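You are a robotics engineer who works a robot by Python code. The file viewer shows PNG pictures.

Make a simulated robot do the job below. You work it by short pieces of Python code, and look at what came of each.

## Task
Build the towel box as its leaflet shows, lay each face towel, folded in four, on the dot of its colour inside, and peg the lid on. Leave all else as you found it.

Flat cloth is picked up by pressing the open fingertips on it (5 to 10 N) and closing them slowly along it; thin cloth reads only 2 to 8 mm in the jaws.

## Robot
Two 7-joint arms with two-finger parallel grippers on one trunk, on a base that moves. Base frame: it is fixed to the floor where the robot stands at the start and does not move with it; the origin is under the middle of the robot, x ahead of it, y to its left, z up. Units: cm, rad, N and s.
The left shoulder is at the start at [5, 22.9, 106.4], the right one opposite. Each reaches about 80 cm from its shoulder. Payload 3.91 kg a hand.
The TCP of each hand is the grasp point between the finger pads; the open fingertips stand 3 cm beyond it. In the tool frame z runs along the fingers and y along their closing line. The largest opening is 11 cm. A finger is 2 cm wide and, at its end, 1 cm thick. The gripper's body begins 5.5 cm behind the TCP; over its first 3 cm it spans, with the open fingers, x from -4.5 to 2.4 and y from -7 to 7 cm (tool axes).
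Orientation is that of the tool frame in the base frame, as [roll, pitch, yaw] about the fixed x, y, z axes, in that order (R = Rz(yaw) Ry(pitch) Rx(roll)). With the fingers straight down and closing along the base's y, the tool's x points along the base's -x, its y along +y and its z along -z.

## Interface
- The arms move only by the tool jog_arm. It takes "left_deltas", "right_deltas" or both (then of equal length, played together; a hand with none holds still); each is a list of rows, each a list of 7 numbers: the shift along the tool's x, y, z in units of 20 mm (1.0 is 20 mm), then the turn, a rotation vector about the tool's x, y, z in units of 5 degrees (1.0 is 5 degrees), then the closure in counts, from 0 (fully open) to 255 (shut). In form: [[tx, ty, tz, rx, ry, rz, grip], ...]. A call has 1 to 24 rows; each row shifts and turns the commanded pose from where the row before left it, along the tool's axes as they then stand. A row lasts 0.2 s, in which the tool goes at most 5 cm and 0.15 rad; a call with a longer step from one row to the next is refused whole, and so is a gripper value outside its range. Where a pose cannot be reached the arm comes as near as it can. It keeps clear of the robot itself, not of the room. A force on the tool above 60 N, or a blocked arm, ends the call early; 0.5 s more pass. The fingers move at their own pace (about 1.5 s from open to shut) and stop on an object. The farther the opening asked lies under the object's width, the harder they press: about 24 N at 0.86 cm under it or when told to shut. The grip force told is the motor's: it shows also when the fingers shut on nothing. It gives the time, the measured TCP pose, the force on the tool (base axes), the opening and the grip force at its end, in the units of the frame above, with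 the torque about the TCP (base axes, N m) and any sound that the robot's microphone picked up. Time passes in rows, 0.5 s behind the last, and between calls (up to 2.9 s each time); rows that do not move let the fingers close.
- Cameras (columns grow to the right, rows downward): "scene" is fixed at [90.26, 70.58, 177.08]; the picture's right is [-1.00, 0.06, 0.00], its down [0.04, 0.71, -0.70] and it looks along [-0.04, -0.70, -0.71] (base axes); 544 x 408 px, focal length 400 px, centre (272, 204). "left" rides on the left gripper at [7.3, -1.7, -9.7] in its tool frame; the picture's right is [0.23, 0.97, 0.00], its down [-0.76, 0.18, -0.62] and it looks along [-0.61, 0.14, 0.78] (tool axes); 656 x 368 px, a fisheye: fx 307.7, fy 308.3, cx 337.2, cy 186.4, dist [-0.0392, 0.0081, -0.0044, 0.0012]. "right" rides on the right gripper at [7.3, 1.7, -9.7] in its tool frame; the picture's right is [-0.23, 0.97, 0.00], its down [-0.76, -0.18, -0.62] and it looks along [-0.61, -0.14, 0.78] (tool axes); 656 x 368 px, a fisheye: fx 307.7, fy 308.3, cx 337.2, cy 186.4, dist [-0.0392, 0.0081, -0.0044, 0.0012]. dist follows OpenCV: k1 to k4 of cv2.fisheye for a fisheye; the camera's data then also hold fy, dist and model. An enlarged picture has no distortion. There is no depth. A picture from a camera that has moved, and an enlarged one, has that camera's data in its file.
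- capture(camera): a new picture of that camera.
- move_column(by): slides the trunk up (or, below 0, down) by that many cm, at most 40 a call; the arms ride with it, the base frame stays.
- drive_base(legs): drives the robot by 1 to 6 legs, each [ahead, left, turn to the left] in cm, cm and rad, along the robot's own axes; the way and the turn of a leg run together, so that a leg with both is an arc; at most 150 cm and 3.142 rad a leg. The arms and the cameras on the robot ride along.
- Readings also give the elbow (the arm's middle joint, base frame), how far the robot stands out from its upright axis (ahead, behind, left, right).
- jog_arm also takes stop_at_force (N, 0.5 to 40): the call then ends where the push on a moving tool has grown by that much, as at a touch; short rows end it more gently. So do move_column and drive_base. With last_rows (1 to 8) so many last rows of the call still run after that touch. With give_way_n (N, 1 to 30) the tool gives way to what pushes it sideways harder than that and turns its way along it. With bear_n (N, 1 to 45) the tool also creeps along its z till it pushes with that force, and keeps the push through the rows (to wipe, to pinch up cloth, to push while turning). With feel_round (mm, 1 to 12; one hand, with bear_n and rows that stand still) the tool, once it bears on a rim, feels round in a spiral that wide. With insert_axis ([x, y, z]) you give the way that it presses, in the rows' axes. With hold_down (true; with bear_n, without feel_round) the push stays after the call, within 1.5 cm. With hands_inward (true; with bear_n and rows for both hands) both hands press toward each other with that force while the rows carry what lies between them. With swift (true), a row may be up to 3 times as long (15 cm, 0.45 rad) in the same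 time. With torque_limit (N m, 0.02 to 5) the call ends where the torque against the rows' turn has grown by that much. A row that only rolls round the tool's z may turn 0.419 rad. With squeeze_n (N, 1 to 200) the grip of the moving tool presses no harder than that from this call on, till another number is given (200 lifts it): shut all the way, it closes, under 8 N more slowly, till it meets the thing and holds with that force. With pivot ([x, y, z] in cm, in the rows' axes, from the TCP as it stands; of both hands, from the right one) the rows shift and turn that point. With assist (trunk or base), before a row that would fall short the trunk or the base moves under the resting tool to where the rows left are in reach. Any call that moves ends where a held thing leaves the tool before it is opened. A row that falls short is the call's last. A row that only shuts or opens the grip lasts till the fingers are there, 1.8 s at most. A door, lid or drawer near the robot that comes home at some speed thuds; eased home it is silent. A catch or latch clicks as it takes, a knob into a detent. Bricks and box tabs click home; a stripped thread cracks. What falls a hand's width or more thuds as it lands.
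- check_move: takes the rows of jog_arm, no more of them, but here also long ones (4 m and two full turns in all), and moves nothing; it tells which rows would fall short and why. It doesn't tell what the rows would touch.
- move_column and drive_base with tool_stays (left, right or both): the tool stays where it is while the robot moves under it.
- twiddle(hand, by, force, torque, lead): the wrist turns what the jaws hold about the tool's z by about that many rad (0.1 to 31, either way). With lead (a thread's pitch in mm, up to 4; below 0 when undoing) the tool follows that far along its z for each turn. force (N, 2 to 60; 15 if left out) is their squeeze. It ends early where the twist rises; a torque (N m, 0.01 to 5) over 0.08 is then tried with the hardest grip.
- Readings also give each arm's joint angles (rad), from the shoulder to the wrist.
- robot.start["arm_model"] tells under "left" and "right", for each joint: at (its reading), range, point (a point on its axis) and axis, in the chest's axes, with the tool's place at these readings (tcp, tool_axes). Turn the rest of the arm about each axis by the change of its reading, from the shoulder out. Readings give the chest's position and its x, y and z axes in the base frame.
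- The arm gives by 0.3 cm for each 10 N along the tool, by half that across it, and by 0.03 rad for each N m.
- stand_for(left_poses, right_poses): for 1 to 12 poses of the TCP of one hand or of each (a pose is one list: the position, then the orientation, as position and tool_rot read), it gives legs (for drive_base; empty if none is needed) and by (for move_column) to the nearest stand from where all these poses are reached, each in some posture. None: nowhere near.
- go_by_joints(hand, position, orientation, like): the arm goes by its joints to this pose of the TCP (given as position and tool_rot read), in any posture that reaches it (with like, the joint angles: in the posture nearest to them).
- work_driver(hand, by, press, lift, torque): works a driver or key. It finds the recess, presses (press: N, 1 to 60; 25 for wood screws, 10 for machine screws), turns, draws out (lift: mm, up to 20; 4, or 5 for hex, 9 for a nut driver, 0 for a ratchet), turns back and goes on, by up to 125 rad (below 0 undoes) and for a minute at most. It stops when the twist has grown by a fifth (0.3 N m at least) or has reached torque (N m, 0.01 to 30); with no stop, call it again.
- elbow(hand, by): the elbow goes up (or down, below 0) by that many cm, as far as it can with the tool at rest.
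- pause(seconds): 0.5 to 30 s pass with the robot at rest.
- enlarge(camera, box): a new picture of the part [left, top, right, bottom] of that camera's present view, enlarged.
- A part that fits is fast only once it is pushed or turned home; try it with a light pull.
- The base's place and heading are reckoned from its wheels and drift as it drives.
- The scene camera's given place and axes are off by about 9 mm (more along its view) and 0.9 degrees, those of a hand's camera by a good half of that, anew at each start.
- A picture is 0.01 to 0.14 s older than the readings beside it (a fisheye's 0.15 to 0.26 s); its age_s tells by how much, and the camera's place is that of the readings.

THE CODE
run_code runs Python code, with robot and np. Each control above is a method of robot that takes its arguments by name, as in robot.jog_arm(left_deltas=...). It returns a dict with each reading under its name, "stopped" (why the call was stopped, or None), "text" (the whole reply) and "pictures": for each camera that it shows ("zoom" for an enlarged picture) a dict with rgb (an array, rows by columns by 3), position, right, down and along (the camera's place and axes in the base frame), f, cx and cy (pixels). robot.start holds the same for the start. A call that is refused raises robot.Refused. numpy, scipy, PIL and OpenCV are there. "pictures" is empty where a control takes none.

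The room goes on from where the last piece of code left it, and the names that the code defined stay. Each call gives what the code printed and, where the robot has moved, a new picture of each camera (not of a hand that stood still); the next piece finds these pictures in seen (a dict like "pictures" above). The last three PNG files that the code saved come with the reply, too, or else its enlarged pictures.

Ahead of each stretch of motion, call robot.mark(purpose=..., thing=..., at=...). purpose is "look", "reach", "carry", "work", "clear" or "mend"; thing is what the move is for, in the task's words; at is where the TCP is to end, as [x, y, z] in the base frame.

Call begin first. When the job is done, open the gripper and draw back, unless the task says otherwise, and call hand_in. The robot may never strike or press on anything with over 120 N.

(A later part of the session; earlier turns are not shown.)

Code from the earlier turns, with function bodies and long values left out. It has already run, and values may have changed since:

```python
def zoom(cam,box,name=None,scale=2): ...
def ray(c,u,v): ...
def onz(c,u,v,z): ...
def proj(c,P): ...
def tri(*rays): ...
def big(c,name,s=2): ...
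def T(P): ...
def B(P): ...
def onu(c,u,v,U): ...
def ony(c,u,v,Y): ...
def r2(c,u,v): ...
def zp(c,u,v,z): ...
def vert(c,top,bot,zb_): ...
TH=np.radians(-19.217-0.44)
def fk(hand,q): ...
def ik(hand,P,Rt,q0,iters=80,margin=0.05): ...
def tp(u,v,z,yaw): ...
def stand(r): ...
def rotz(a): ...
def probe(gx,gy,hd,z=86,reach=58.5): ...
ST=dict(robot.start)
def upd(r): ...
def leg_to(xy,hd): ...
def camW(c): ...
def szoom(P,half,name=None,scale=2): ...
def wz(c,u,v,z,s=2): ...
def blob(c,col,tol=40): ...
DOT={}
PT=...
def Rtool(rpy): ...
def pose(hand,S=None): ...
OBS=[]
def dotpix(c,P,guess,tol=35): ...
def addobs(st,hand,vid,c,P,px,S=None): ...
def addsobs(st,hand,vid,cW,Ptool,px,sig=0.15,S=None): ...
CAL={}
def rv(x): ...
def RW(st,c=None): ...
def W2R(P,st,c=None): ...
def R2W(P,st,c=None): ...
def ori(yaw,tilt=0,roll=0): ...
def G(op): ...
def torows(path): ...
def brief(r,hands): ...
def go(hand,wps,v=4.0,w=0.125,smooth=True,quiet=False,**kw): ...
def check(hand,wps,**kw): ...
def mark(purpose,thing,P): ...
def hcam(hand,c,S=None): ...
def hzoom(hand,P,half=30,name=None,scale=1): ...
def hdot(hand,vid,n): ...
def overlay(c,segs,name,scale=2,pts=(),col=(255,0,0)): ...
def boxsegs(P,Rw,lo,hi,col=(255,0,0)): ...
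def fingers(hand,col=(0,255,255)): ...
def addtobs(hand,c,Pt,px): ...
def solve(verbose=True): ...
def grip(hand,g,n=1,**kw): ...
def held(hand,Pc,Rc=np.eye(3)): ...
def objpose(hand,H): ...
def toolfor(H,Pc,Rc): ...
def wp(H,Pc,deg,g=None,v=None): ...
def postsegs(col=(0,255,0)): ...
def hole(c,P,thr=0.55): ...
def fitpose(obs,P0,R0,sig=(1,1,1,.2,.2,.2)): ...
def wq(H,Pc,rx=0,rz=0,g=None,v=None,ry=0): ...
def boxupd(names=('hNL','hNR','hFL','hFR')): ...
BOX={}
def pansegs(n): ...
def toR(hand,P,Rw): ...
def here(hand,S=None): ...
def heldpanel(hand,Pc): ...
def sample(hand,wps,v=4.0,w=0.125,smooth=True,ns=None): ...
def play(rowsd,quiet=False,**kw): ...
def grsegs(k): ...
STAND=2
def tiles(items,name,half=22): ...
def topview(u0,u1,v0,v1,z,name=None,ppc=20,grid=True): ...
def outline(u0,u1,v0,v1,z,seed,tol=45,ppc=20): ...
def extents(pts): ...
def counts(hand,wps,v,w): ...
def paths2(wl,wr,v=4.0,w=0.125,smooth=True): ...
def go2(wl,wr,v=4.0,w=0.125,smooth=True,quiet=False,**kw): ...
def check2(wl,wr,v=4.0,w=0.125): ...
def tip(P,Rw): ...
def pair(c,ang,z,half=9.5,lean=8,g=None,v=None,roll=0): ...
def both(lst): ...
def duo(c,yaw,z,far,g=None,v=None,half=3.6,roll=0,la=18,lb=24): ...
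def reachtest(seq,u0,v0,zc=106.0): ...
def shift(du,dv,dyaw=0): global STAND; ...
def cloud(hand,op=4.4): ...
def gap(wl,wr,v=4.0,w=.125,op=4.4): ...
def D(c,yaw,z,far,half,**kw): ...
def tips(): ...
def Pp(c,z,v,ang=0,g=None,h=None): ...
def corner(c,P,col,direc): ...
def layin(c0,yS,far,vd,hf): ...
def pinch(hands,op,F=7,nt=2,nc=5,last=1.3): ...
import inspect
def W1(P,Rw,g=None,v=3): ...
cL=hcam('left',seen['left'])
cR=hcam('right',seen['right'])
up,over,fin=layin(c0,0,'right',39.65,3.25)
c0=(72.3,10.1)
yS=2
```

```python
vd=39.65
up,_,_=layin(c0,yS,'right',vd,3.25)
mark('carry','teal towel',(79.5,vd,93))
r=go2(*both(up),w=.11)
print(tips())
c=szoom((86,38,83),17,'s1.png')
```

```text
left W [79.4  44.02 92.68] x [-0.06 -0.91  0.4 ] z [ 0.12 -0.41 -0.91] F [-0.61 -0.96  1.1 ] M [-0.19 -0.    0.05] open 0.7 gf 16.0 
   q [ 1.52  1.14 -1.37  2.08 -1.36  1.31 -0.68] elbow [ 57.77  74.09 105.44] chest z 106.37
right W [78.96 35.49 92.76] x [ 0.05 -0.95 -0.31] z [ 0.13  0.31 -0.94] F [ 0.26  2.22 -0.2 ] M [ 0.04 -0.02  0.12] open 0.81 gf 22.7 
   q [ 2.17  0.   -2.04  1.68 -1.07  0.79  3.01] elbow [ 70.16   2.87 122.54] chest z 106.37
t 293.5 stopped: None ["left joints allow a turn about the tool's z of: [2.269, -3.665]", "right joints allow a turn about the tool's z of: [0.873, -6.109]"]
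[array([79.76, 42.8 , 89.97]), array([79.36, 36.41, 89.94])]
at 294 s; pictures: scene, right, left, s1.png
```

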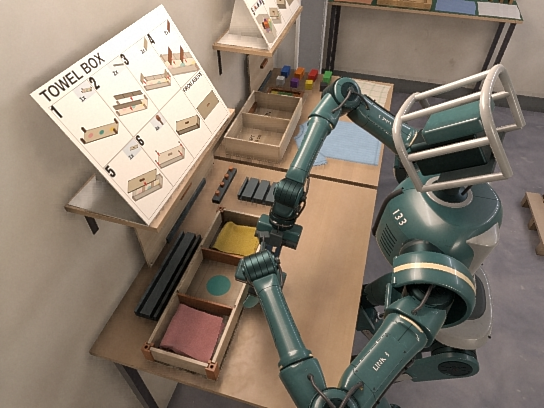

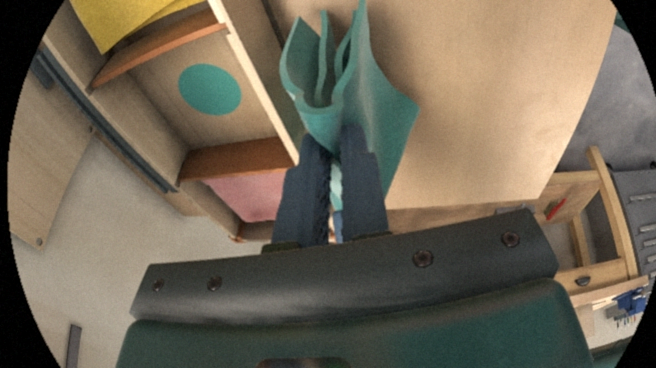

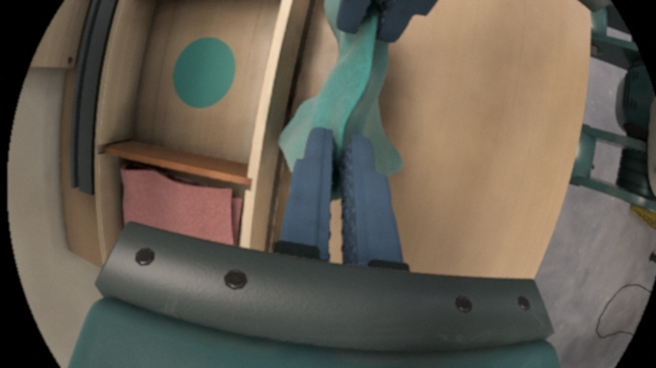

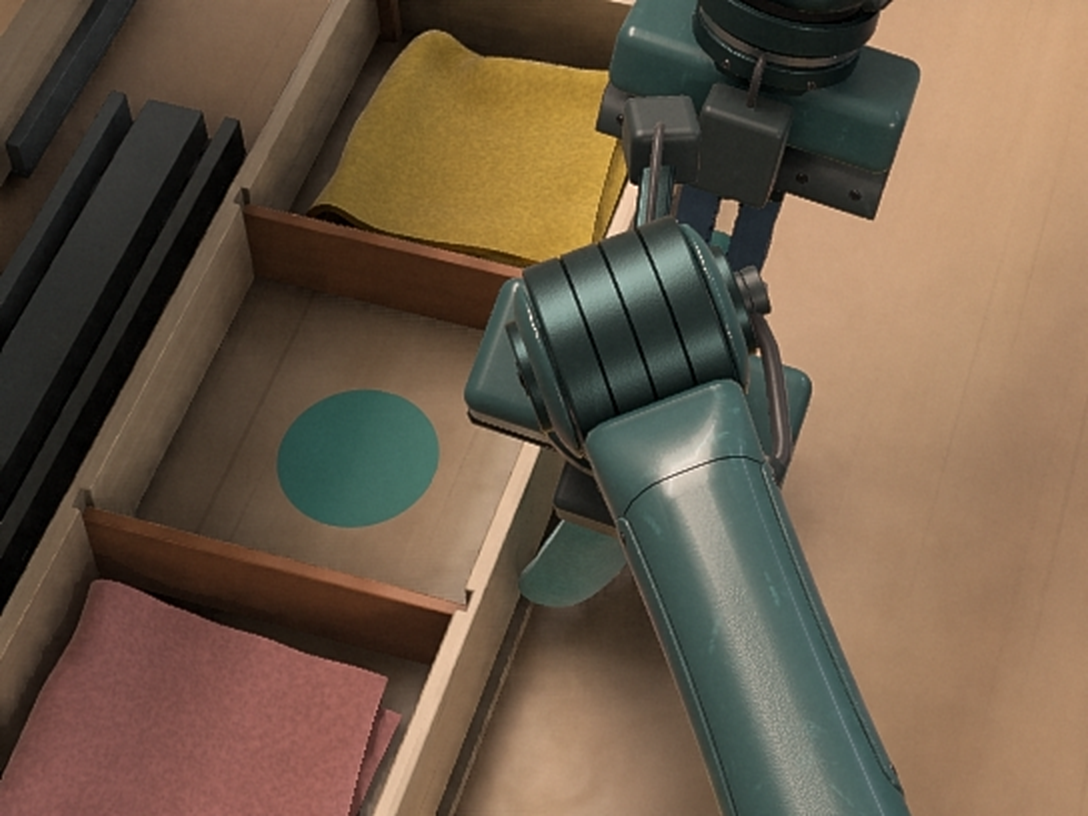

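```python
print([onz(hcam('right',seen['right']),u,v,78.0).round(1).tolist() for u,v in[(298,17),(362,0),(419,105)]],[onz(hcam('left',seen['left']),u,v,78.0).round(1).tolist() for u,v in[(280,138),(402,165),(330,8)]])
_,over,fin=layin(c0,yS,'right',vd,3.2)
check2(*both(over+fin),w=.11)
mark('carry','teal towel',(93,vd,84.4))
r=go2(*both(over),w=.11,stop_at_force=8)
print(tips())
c=szoom((92,39,82),15,'s1.png')
```

```text
[[82.9, 34.7, 78.0], [77.9, 34.2, 78.0], [74.2, 45.5, 78.0]] [[85.3, 44.3, 78.0], [74.2, 44.4, 78.0], [83.4, 31.8, 78.0]]
21 rows; every row is in reach
left W [92.6  44.01 83.95] x [-0.07 -0.92  0.4 ] z [ 0.15 -0.4  -0.9 ] F [-0.46 -1.97  1.2 ] M [-0.2   0.03 -0.  ] open 0.7 gf 16.7 
   q [ 1.39  0.83 -1.45  1.52 -1.45  1.18 -0.99] elbow [ 64.97  68.49 101.92] chest z 106.28
right W [92.41 35.67 84.1 ] x [ 0.06 -0.95 -0.31] z [ 0.17  0.31 -0.94] F [ 0.19  2.72 -0.3 ] M [0.14 0.03 0.12] open 0.81 gf 23.1 
   q [ 1.8  -0.09 -2.1   1.11 -1.08  0.84  2.6 ] elbow [ 74.11   5.87 111.74] chest z 106.28
t 301.9 stopped: None ["left joints allow a turn about the tool's z of: [1.92, -4.014]", "right joints allow a turn about the tool's z of: [0.698, -5.585]"]
[array([93.05, 42.8 , 81.24]), array([92.91, 36.61, 81.3 ])]
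at 302 s; pictures: scene, right, left, s1.png
```

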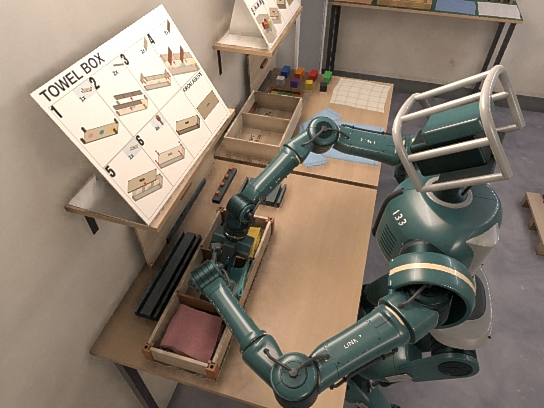

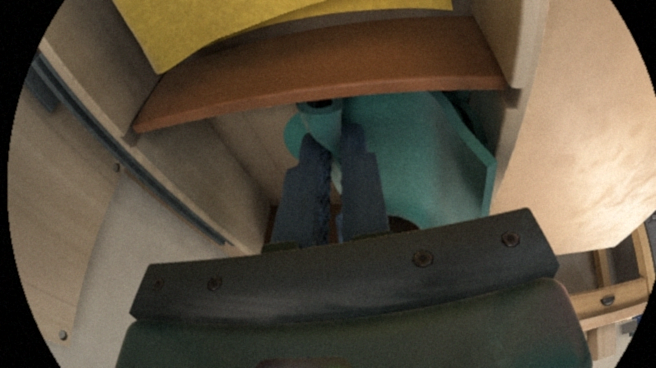

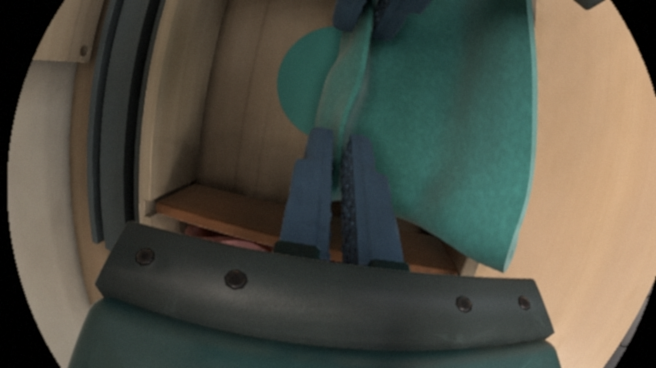

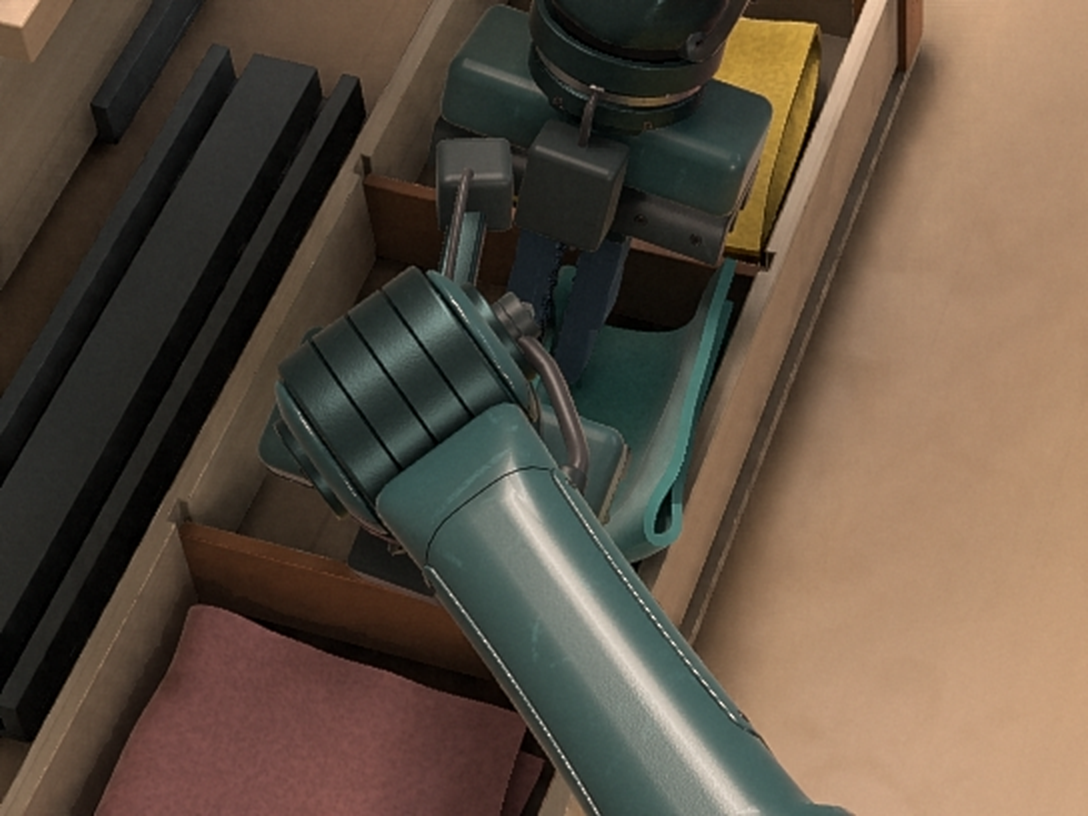

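```python
mark('carry','teal towel',(98.8,vd,83.4))
r=go2(*both(fin),w=.11,stop_at_force=8)
print(tips())
c=szoom((92,39,82),15,'s1.png')
```

```text
left W [97.92 43.93 83.06] x [-0.12 -0.91  0.39] z [ 0.26 -0.41 -0.87] F [-1.34 -2.18  3.1 ] M [-0.29  0.06 -0.07] open 0.7 gf 16.0 
   q [ 1.36  0.74 -1.43  1.35 -1.5   1.08 -1.11] elbow [ 66.8   66.39 100.97] chest z 106.28
right W [97.73 35.65 83.24] x [ 0.09 -0.95 -0.3 ] z [ 0.28  0.32 -0.91] F [-0.85  3.52  2.5 ] M [0.21 0.11 0.09] open 0.81 gf 21.9 
   q [ 1.71 -0.15 -2.11  0.88 -1.12  0.81  2.48] elbow [ 74.13   7.81 109.12] chest z 106.28
t 304.7 stopped: None ["left joints allow a turn about the tool's z of: [1.745, -4.189]", "right joints allow a turn about the tool's z of: [0.524, -5.411]"]
[array([98.72, 42.71, 80.44]), array([98.56, 36.6 , 80.51])]
at 305 s; pictures: scene, right, left, s1.png
```

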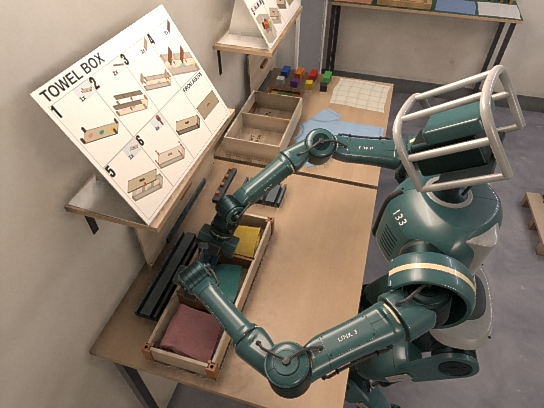

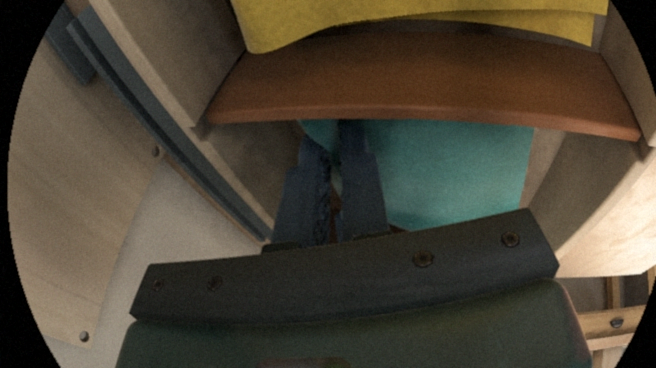

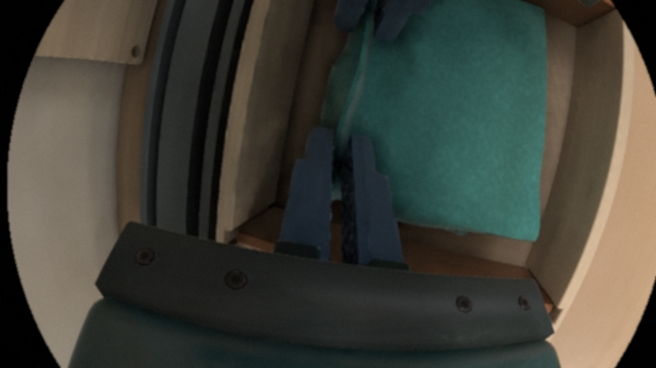

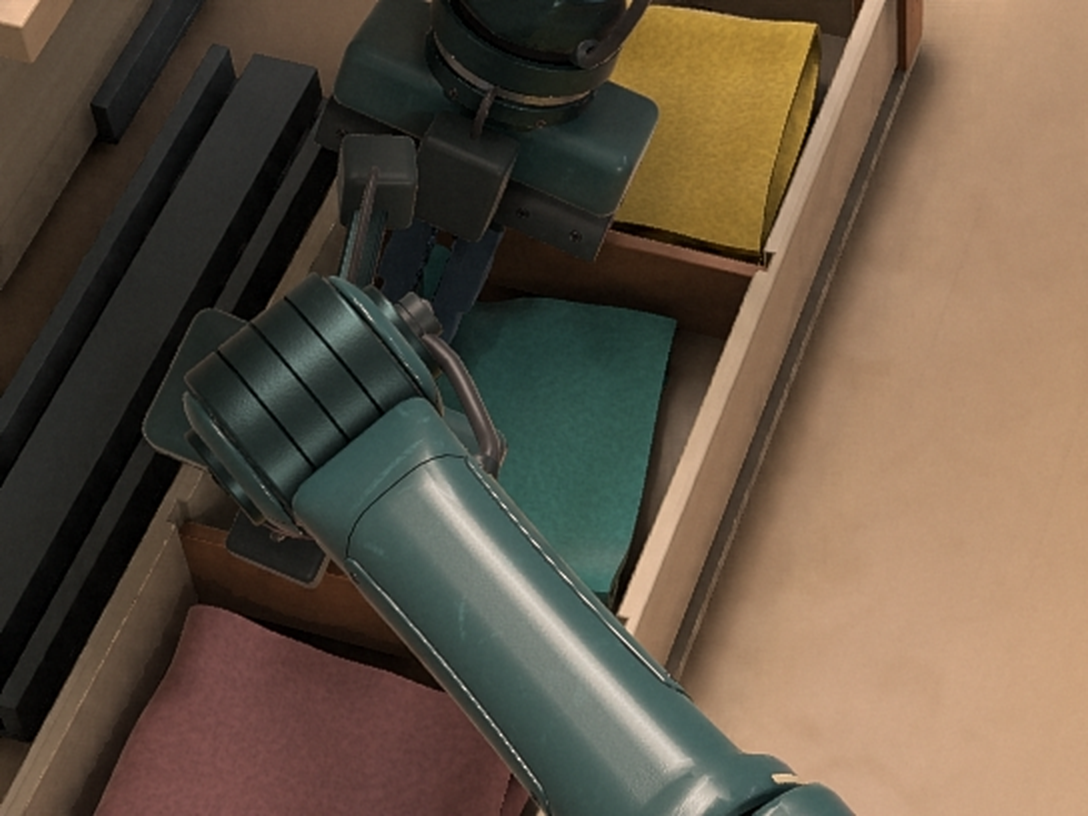

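```python
print(robot.start['text'][:1500] if 'text' in robot.start else robot.start.keys())
print(CAL)
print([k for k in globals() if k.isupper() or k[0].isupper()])
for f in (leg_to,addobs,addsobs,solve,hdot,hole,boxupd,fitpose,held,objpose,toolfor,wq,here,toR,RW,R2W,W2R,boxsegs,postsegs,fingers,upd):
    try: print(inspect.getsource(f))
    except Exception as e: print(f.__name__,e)
z=zoom('scene',[330,250,544,408],'a.png',2)
```

```text
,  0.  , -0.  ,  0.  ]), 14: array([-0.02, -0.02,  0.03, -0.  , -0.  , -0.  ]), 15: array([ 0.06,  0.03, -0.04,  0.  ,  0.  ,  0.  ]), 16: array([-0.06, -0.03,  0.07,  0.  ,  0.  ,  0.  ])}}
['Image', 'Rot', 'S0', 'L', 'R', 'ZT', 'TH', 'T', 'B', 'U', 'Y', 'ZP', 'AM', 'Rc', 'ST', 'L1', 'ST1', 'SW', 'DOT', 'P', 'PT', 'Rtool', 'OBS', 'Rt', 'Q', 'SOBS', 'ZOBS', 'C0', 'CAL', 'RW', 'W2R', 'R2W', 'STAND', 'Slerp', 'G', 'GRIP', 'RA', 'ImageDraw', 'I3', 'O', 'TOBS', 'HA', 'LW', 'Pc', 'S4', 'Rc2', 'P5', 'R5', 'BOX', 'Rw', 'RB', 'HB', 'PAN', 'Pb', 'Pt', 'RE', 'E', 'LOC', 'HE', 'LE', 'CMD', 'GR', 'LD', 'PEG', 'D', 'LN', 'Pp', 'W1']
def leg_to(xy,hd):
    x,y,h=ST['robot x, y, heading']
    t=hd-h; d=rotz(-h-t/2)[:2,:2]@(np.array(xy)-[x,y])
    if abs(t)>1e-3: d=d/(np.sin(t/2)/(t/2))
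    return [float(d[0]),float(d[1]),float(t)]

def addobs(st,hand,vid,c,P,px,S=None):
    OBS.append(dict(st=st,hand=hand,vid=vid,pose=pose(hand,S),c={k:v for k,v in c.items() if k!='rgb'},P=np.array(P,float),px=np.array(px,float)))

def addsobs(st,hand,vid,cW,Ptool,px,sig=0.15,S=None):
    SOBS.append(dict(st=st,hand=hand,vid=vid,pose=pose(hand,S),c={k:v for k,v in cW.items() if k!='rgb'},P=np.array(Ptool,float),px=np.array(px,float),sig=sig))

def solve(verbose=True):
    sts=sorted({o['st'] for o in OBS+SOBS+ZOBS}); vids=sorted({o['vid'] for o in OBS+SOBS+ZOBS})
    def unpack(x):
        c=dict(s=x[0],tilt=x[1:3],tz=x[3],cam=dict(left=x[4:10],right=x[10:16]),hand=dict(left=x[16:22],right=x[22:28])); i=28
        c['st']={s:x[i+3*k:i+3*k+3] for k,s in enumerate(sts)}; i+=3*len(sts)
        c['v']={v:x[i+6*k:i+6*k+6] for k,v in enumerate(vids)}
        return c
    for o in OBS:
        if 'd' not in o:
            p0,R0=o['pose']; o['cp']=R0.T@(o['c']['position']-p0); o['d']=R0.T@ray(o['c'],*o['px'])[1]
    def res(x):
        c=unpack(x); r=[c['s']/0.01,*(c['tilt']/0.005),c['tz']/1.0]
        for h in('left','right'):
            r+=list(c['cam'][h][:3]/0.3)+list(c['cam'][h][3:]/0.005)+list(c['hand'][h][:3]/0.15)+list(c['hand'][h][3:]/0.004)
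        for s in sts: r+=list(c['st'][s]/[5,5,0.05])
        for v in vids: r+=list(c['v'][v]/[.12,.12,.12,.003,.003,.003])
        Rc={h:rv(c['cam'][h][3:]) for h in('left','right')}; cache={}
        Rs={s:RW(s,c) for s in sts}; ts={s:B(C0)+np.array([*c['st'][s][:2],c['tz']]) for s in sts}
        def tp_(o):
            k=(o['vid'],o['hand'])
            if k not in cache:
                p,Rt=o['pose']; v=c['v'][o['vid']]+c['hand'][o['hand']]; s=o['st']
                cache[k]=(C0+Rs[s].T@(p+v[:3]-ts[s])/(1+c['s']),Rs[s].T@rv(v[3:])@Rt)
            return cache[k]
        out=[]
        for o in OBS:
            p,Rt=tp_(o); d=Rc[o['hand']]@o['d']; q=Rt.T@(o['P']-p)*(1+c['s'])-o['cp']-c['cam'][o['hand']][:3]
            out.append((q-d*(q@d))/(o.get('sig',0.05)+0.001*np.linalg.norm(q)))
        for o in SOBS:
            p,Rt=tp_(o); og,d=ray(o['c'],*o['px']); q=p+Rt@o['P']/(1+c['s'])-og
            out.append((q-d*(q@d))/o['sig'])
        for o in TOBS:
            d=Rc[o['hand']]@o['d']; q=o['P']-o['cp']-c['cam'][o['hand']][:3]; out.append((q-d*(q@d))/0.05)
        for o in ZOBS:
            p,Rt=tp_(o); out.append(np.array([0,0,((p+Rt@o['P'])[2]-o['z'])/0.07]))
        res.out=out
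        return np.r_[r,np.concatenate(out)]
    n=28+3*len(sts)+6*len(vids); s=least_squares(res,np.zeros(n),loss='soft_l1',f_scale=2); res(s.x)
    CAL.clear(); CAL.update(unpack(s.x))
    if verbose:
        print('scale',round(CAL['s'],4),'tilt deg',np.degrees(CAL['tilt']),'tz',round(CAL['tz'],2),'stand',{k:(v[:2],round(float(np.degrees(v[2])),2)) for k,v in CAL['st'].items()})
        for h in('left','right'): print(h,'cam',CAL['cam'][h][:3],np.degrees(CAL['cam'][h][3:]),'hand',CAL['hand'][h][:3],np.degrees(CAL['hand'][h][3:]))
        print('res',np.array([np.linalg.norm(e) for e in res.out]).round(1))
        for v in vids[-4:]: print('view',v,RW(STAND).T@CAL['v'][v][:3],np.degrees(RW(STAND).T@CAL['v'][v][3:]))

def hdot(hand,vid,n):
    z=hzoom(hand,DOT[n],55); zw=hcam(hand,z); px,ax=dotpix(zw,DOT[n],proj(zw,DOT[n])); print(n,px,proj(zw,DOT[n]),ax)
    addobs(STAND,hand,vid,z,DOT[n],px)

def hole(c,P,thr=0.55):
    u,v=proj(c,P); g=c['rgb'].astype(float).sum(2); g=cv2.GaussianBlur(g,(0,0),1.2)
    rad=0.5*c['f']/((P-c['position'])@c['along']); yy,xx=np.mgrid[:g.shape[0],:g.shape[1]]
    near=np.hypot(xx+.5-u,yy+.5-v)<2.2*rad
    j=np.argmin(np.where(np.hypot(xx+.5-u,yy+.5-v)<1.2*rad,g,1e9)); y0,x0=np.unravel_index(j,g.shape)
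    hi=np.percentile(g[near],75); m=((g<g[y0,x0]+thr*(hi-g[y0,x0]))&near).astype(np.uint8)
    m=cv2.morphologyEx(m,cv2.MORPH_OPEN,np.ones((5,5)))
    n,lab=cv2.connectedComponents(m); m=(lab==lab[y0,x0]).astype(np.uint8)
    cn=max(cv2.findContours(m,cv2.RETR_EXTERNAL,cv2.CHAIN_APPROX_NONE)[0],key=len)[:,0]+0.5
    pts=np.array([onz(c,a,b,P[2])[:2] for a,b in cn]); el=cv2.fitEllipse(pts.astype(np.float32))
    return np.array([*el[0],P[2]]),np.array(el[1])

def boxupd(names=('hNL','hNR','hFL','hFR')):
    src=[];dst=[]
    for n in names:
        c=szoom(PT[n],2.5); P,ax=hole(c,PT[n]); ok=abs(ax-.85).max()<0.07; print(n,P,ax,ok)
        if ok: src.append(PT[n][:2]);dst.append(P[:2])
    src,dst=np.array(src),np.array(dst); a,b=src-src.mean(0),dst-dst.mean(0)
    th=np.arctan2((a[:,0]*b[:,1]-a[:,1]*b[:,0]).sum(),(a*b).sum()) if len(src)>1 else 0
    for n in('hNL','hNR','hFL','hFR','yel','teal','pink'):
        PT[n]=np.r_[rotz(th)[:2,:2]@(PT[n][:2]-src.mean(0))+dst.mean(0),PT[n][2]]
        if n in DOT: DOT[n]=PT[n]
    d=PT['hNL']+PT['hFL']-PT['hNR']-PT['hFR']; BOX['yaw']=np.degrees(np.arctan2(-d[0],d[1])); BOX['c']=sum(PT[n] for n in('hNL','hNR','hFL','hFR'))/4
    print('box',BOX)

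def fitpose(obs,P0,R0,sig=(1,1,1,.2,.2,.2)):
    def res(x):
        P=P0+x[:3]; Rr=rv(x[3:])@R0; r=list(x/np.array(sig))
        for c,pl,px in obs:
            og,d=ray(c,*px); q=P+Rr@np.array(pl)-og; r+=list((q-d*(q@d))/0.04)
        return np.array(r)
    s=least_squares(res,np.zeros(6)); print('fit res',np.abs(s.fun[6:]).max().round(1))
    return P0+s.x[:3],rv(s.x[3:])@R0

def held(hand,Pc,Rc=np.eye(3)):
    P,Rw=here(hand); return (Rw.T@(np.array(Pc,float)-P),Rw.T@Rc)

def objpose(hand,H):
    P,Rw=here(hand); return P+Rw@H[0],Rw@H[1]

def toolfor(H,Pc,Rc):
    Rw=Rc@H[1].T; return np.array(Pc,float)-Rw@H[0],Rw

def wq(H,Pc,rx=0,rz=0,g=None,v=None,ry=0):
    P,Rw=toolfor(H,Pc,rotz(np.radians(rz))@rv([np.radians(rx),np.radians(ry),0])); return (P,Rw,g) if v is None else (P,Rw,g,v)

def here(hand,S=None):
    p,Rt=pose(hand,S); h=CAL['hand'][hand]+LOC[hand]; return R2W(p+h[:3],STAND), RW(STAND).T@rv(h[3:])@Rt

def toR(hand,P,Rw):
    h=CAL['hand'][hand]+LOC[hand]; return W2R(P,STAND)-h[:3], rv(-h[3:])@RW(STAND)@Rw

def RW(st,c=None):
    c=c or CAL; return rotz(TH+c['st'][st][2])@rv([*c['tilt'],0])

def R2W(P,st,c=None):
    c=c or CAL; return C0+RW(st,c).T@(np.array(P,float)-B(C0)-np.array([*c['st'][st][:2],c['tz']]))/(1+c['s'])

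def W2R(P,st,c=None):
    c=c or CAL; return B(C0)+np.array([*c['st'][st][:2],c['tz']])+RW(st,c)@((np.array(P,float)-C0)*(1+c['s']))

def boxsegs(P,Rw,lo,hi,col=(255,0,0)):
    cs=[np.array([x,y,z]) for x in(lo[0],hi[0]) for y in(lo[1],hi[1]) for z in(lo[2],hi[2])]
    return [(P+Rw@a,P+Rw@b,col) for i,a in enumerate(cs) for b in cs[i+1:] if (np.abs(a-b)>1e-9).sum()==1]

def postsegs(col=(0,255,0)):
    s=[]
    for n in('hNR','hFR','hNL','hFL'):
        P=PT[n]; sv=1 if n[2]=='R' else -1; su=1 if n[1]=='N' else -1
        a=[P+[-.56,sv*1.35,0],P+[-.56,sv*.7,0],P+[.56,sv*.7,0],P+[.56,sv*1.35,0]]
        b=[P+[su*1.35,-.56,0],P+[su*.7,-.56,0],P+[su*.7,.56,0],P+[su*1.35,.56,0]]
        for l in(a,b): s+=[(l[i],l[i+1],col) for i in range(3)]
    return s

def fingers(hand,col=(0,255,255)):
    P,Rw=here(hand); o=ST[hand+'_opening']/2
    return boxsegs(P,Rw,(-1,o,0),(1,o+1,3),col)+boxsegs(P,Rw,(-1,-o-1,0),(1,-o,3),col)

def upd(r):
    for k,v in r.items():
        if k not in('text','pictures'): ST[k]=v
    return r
at 305 s; pictures: a.png
```

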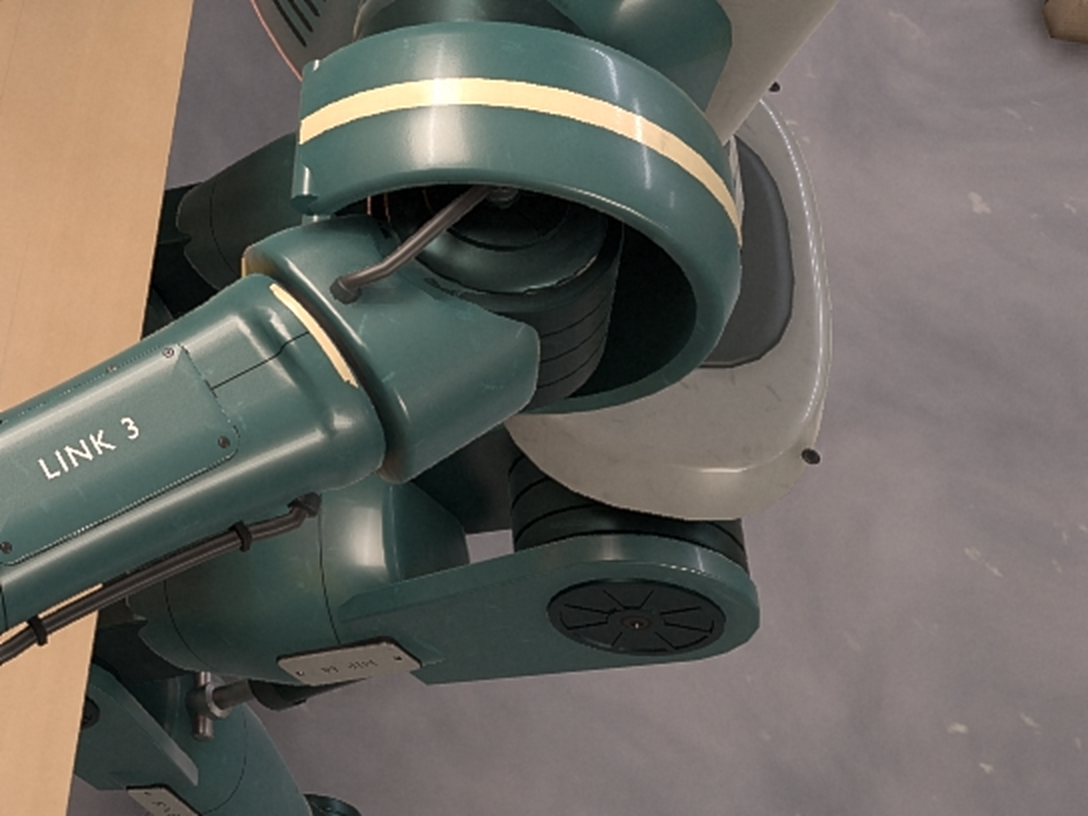

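```python
print({k:robot.start[k] for k in robot.start if k in('stands out','robot x, y, heading','chest position','left_position','right_position','left_elbow','right_elbow','left_tool_rot','right_tool_rot','left_joint angles','right_joint angles')})
for nm in('S0','ST1','S4'):
    s=globals()[nm]
    if isinstance(s,dict) and 'stands out' in s:
        x,y,h=s['robot x, y, heading']; print(nm,s['stands out'],R2W((x,y,0),1).round(1),np.degrees(h-TH).round(1),s['right_position'],s['right_joint angles'],s['right_elbow'])
x,y,h=ST['robot x, y, heading']; print(R2W((x,y,0),STAND),np.degrees(h-TH), CAL['st'])
print(PT,BOX)
for o in OBS:
    pass
print([(o['st'],o['hand'],o['vid']) for o in OBS][::3])
```

```text
{'left_position': [47.85, 2.6, 105.1], 'left_tool_rot': [3.14, -0.007, 3.14], 'left_joint angles': [2.019, 0.232, -1.658, 1.316, -1.147, 1.702, -2.051], 'left_elbow': [32.71, 28.1, 119.5], 'right_position': [33.96, -23.98, 97.23], 'right_tool_rot': [3.142, 0.005, -3.135], 'right_joint angles': [1.916, 1.119, -1.588, 2.227, -1.276, 1.707, -2.021], 'right_elbow': [19.42, -49.9, 111.5], 'robot x, y, heading': [0.34, -0.32, -0.002], 'stands out': [53.0, 30.0, 35.0, 56.0], 'chest position': [-0.01, 0.01, 106.39]}
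ST1 [53.0, 30.0, 34.0, 56.0] [32.5 31.3 -0.6] -57.2 [25.88, -19.46, 97.25] [1.916, 1.121, -1.588, 2.227, -1.276, 1.707, -2.021] [-2.7, -11.4, 111.49]
S4 [38.0, 30.0, 56.0, 56.0] [32.6 31.3 -0.6] -57.2 [25.91, -19.48, 97.21] [1.911, 1.121, -1.592, 2.231, -1.281, 1.703, -2.021] [-2.7, -11.41, 111.59]
[38.74 23.26 -0.54] 0.5775054221435854 {1: array([0.37, 1.51, 0.01]), 2: array([ 0.28,  0.48, -0.  ]), 3: array([ 0.4 ,  1.09, -0.  ]), 4: array([ 0.22,  0.72, -0.  ])}
{'hNR': array([85.53, 15.37, 83.8 ]), 'hFR': array([102.56,  15.41,  83.8 ]), 'hNL': array([85.52, 64.05, 83.8 ]), 'hFL': array([102.58,  64.07,  83.8 ]), 'tealNR': array([ 55.89, -12.72,  77.9 ]), 'tealFR': array([ 81.04, -12.98,  77.9 ]), 'tealFL': array([81.25, 11.76, 77.9 ]), 'pinkFR': array([80.65, 13.23, 77.9 ]), 'tabNR': array([ 54.37, -14.54,  77.6 ]), 'yel': array([94.08, 23.49, 78.2 ]), 'teal': array([94.1 , 39.62, 78.2 ]), 'pink': array([94.1 , 55.79, 78.2 ]), 'pinkFL': array([81.58, 38.14, 77.9 ]), 'yelFR': array([81.13, 40.3 , 77.9 ]), 'yelFL': array([81.11, 65.08, 77.9 ]), 'tealNL': array([56.1 , 12.15, 77.95])} {'yaw': np.float64(-0.0038421419425255297), 'c': array([94.05, 39.73, 83.8 ])}
[(1, 'left', 1), (1, 'left', 1), (1, 'left', 1), (1, 'left', 2), (1, 'left', 2), (1, 'left', 4), (1, 'left', 4), (1, 'left', 6), (1, 'left', 7), (1, 'left', 9), (1, 'left', 10), (2, 'left', 11), (2, 'right', 12), (3, 'left', 13), (4, 'left', 15), (4, 'right', 16)]
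at 305 s; pictures: none, as the robot has not moved
```

```python
hf=3.2
mark('clear','teal towel',(92,vd,92))
r=play({h:[[0,0,0,0,0,0,round(G(2.4))]] for h in('left','right')},quiet=True)
r=go2(*both([D((98.9,vd),-90,82.5,'right',hf,roll=17,v=.8),D((97,vd),-90,87,'right',hf+.3,roll=16,v=2),D((92,vd-1),-90,89.5,'right',hf+4,roll=14,g=G(3.6),v=3)]))
c=szoom((94,39,80),16,'s1.png')
```

```text
left W [91.33 47.1  92.07] x [-0.1  -0.92  0.39] z [ 0.22 -0.41 -0.89] F [0.09 1.52 0.7 ] M [-0.13  0.04 -0.05] open 3.6 gf 0.1 
   q [ 1.49  0.96 -1.36  1.64 -1.41  1.28 -0.97] elbow [ 62.33  71.06 104.55] chest z 106.28
right W [91.28 30.43 92.12] x [ 0.08 -0.95 -0.3 ] z [ 0.23  0.31 -0.92] F [ 0.49 -0.46 -0.2 ] M [0.08 0.03 0.05] open 3.6 gf 0.1 
   q [ 2.02  0.1  -2.09  1.4  -1.11  0.84  2.67] elbow [ 72.34  -0.16 118.42] chest z 106.28
t 308.8 stopped: None ["left joints allow a turn about the tool's z of: [1.92, -4.014]", "right joints allow a turn about the tool's z of: [0.698, -5.76]"]
at 309 s; pictures: scene, right, left, s1.png
```

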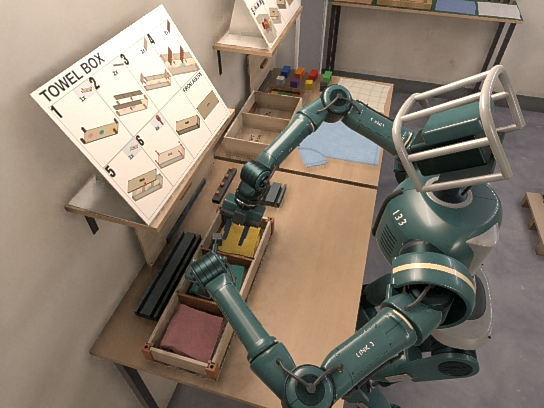

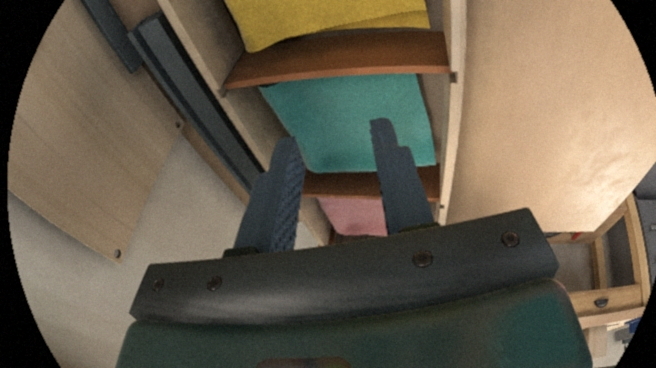

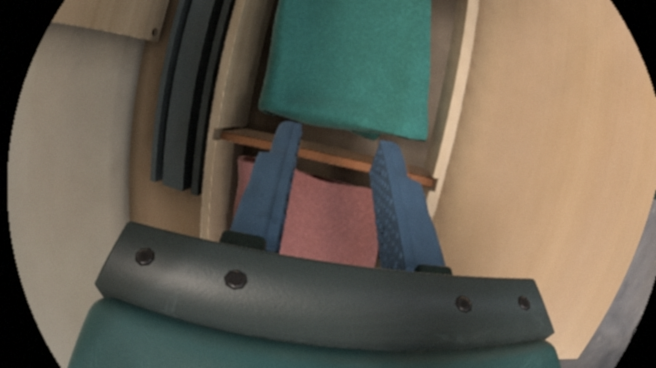

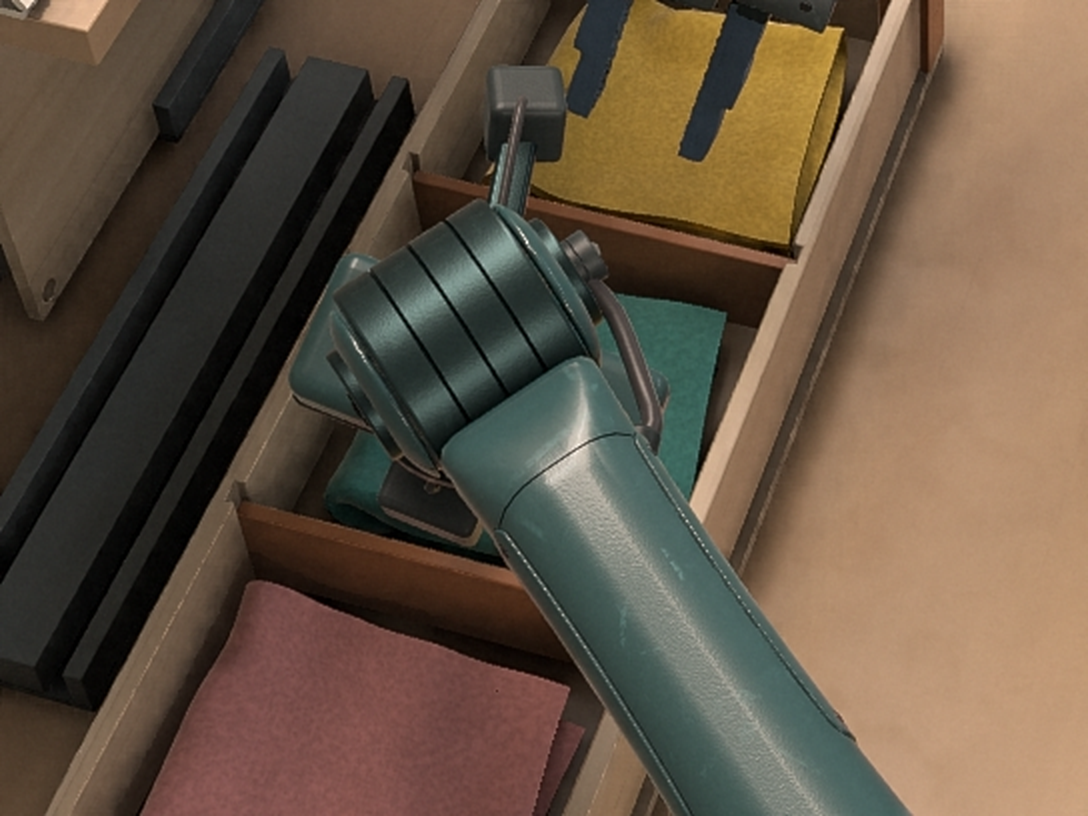

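```python
cR=hcam('right',seen['right']); cL=hcam('left',seen['left'])
lr1=hcam('right',zoom('right',[85,220,155,290],'a.png',1))
lr2=hcam('right',zoom('right',[145,90,215,160],'b.png',1))
ll1=hcam('left',zoom('left',[115,0,185,70],'c.png',1))
P,e=tri(ray(cR,117,254),ray(cL,154,33)); print(P,e)
print([onz(cR,u,v,0).round(0) for u,v in [(632,200),(650,215)]])
```

```text
[106.74  37.84  93.56] [5.152409741978474, 5.152409741978485]
[array([-78., 184.,   0.]), array([-121.,  206.,    0.])]
at 309 s; pictures: a.png, b.png, c.png
```

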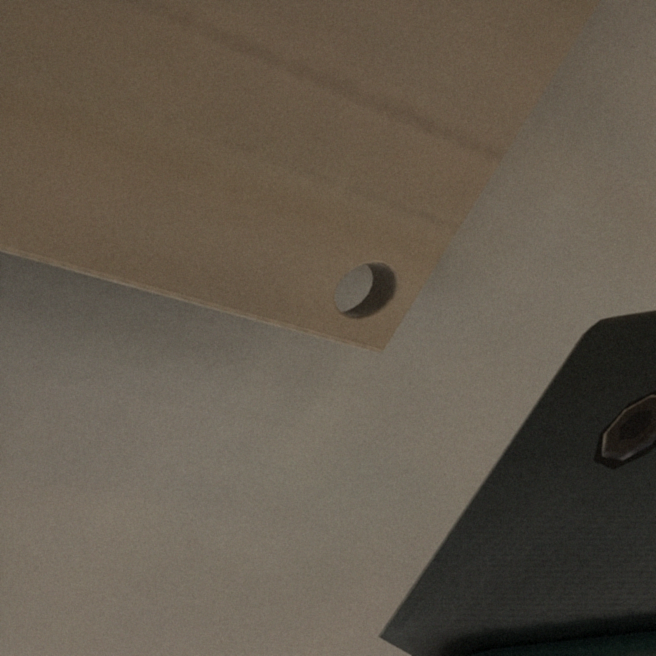

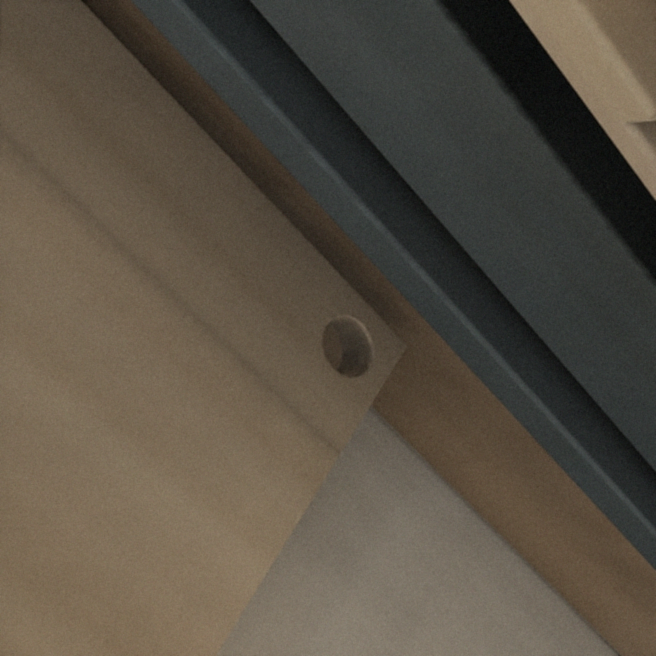

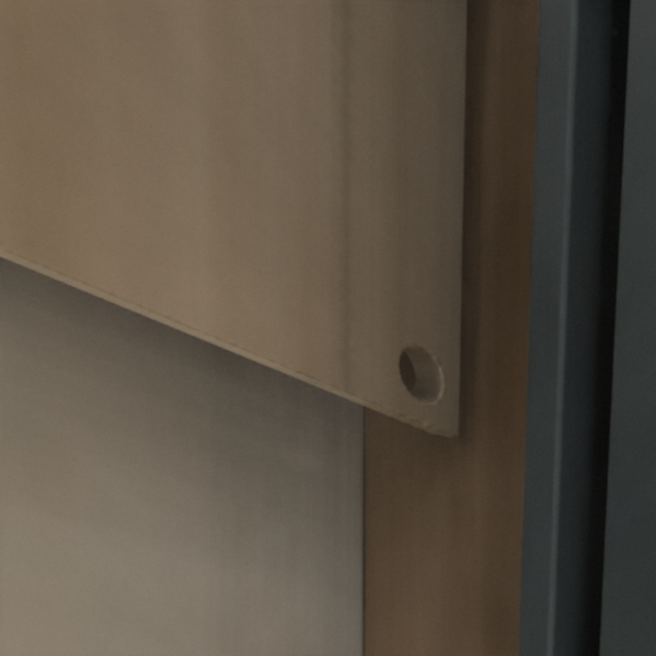

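```python
hb,e=tri(ray(lr2,348,346),ray(ll1,421,374)); print('hole BL',hb,e)
cb,e=tri(ray(lr2,405,347),ray(ll1,459,436)); print('corner BL',cb,e)
def onu(c,x,y,u): o,d=ray(c,x,y); return o+d*(u-o[0])/d[0]
for u in(115.3,115.7,116.1): print(u,onu(lr1,365,290,u),onu(lr1,383,350,u),onu(lr2,348,346,u),onu(lr2,405,347,u))
ls1=szoom((115.5,38,79),3,'a.png')
print('hole dia',np.linalg.norm(onu(lr1,335,298,hb[0])-onu(lr1,396,282,hb[0])),np.linalg.norm(onu(lr1,372,262,hb[0])-onu(lr1,358,319,hb[0])))
def rt(hand,seq,ax,hd,zc,q=None):
    q=np.array(ST[hand+'_joint angles']) if q is None else q; Rz=rotz(np.radians(hd))
    for nm,(P,Rw) in seq:
        Pc=Rz.T@(P-np.array([*ax,zc])); q,ep,er=ik(hand,Pc,Rz.T@Rw,q,300)
        wr_=P-19*Rw[:,2]; sh=np.array([*ax,zc])+Rz@[5,22.9 if hand=='left' else -22.9,0]
        el=Rz@fk(hand,q)[2][3]+[*ax,zc]
        print(nm,'wrist',wr_.round(0),'d %.1f'%np.linalg.norm(wr_-sh),'q',q,'elbow',el.round(0),'err %.2f %.3f'%(ep,er))
TT=lambda P,Rw:(tip(P,Rw),Rw)
seq=[('pre',TT((106,14.5,90.3),ori(0,-75))),('pick',TT((115.4,14.5,87.7),ori(0,-75))),('t30',TT((103,20,95),ori(0,-45))),('t70',TT((90,35,90),ori(0,-5))),('place',TT((94,39.7,85),ori(0,15))),
 ('peg0',TT((107.9,-7.7,79.6),ori(-30,-15))),('NR',TT((85.5,15.4,85),ori(-20,-15))),('peg3',TT((107.8,5.9,79.6),ori(-18,-15))),('FL',TT((102.6,64,85),ori(41,-15))),('NL',TT((85.5,64,85),ori(53,-15))),('FR',TT((102.6,15.4,85),ori(-10,-15)))]
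rt('right',seq,(33,31),57,106.3,np.array([1.5,1.5,-1.6,1.5,-1.5,.5,0]))
```

```text
hole BL [115.1   38.61  79.72] [0.0854341416588522, 0.08543414165887804]
corner BL [115.06  39.47  78.88] [0.05891732295372717, 0.05891732295373582]
115.3 [115.3   38.84  96.18] [115.3   39.76  97.04] [115.3   38.79  79.48] [115.3   39.68  78.63]
115.7 [115.7   39.11  96.14] [115.7   40.05  97.02] [115.7   39.06  79.2 ] [115.7   39.96  78.34]
116.1 [116.1   39.38  96.11] [116.1   40.33  96.99] [116.1   39.33  78.92] [116.1   40.24  78.05]
hole dia 0.9792036560122859 1.0237321966880912
pre wrist [85. 14. 96.] d 32.6 q [ 2.28  2.52 -1.99  2.12 -2.81  0.86  0.79] elbow [62. -3. 90.] err 1.55 0.079
pick wrist [94. 14. 93.] d 42.1 q [ 2.79  2.52 -2.12  1.73 -2.81  0.74  0.35] elbow [67.  6. 83.] err 0.80 0.049
t30 wrist [ 87.  20. 111.] d 32.9 q [ 2.81  2.25 -2.06  2.14 -2.54  1.81  0.58] elbow [73.  5. 89.] err 0.01 0.000
t70 wrist [ 88.  35. 112.] d 35.8 q [ 2.71  1.65 -2.47  2.02 -1.62  1.8   1.39] elbow [ 81.   7. 105.] err 0.00 0.000
place wrist [100.  40. 106.] d 47.9 q [ 2.3   1.25 -2.52  1.47 -1.1   1.48  1.05] elbow [ 84.  15. 112.] err 0.00 0.000
peg0 wrist [103.  -5. 101.] d 55.7 q [ 2.41  2.08 -1.8   0.98 -2.3   1.53  0.4 ] elbow [74.  0. 96.] err 0.01 0.000
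NR wrist [ 80.  17. 106.] d 25.8 q [ 2.17  2.42 -1.79  2.4  -2.02  1.94  1.23] elbow [64. -4. 94.] err 0.00 0.000
peg3 wrist [102.   8. 101.] d 50.1 q [ 2.26  2.05 -1.99  1.35 -2.07  1.49  0.65] elbow [74. -0. 98.] err 0.00 0.000
FL wrist [ 98.  60. 106.] d 57.4 q [ 1.84  0.61 -2.26  0.84 -1.14  1.1   0.4 ] elbow [ 83.  35. 112.] err 0.00 0.000
NL wrist [ 82.  59. 106.] d 45.7 q [ 2.1   0.67 -2.37  1.58 -1.34  0.96  0.83] elbow [ 82.  32. 118.] err 0.00 0.000
FR wrist [ 97.  16. 106.] d 42.5 q [ 2.52  2.11 -2.04  1.73 -2.16  1.82  0.75] elbow [74.  1. 94.] err 0.00 0.000
at 309 s; pictures: a.png
```

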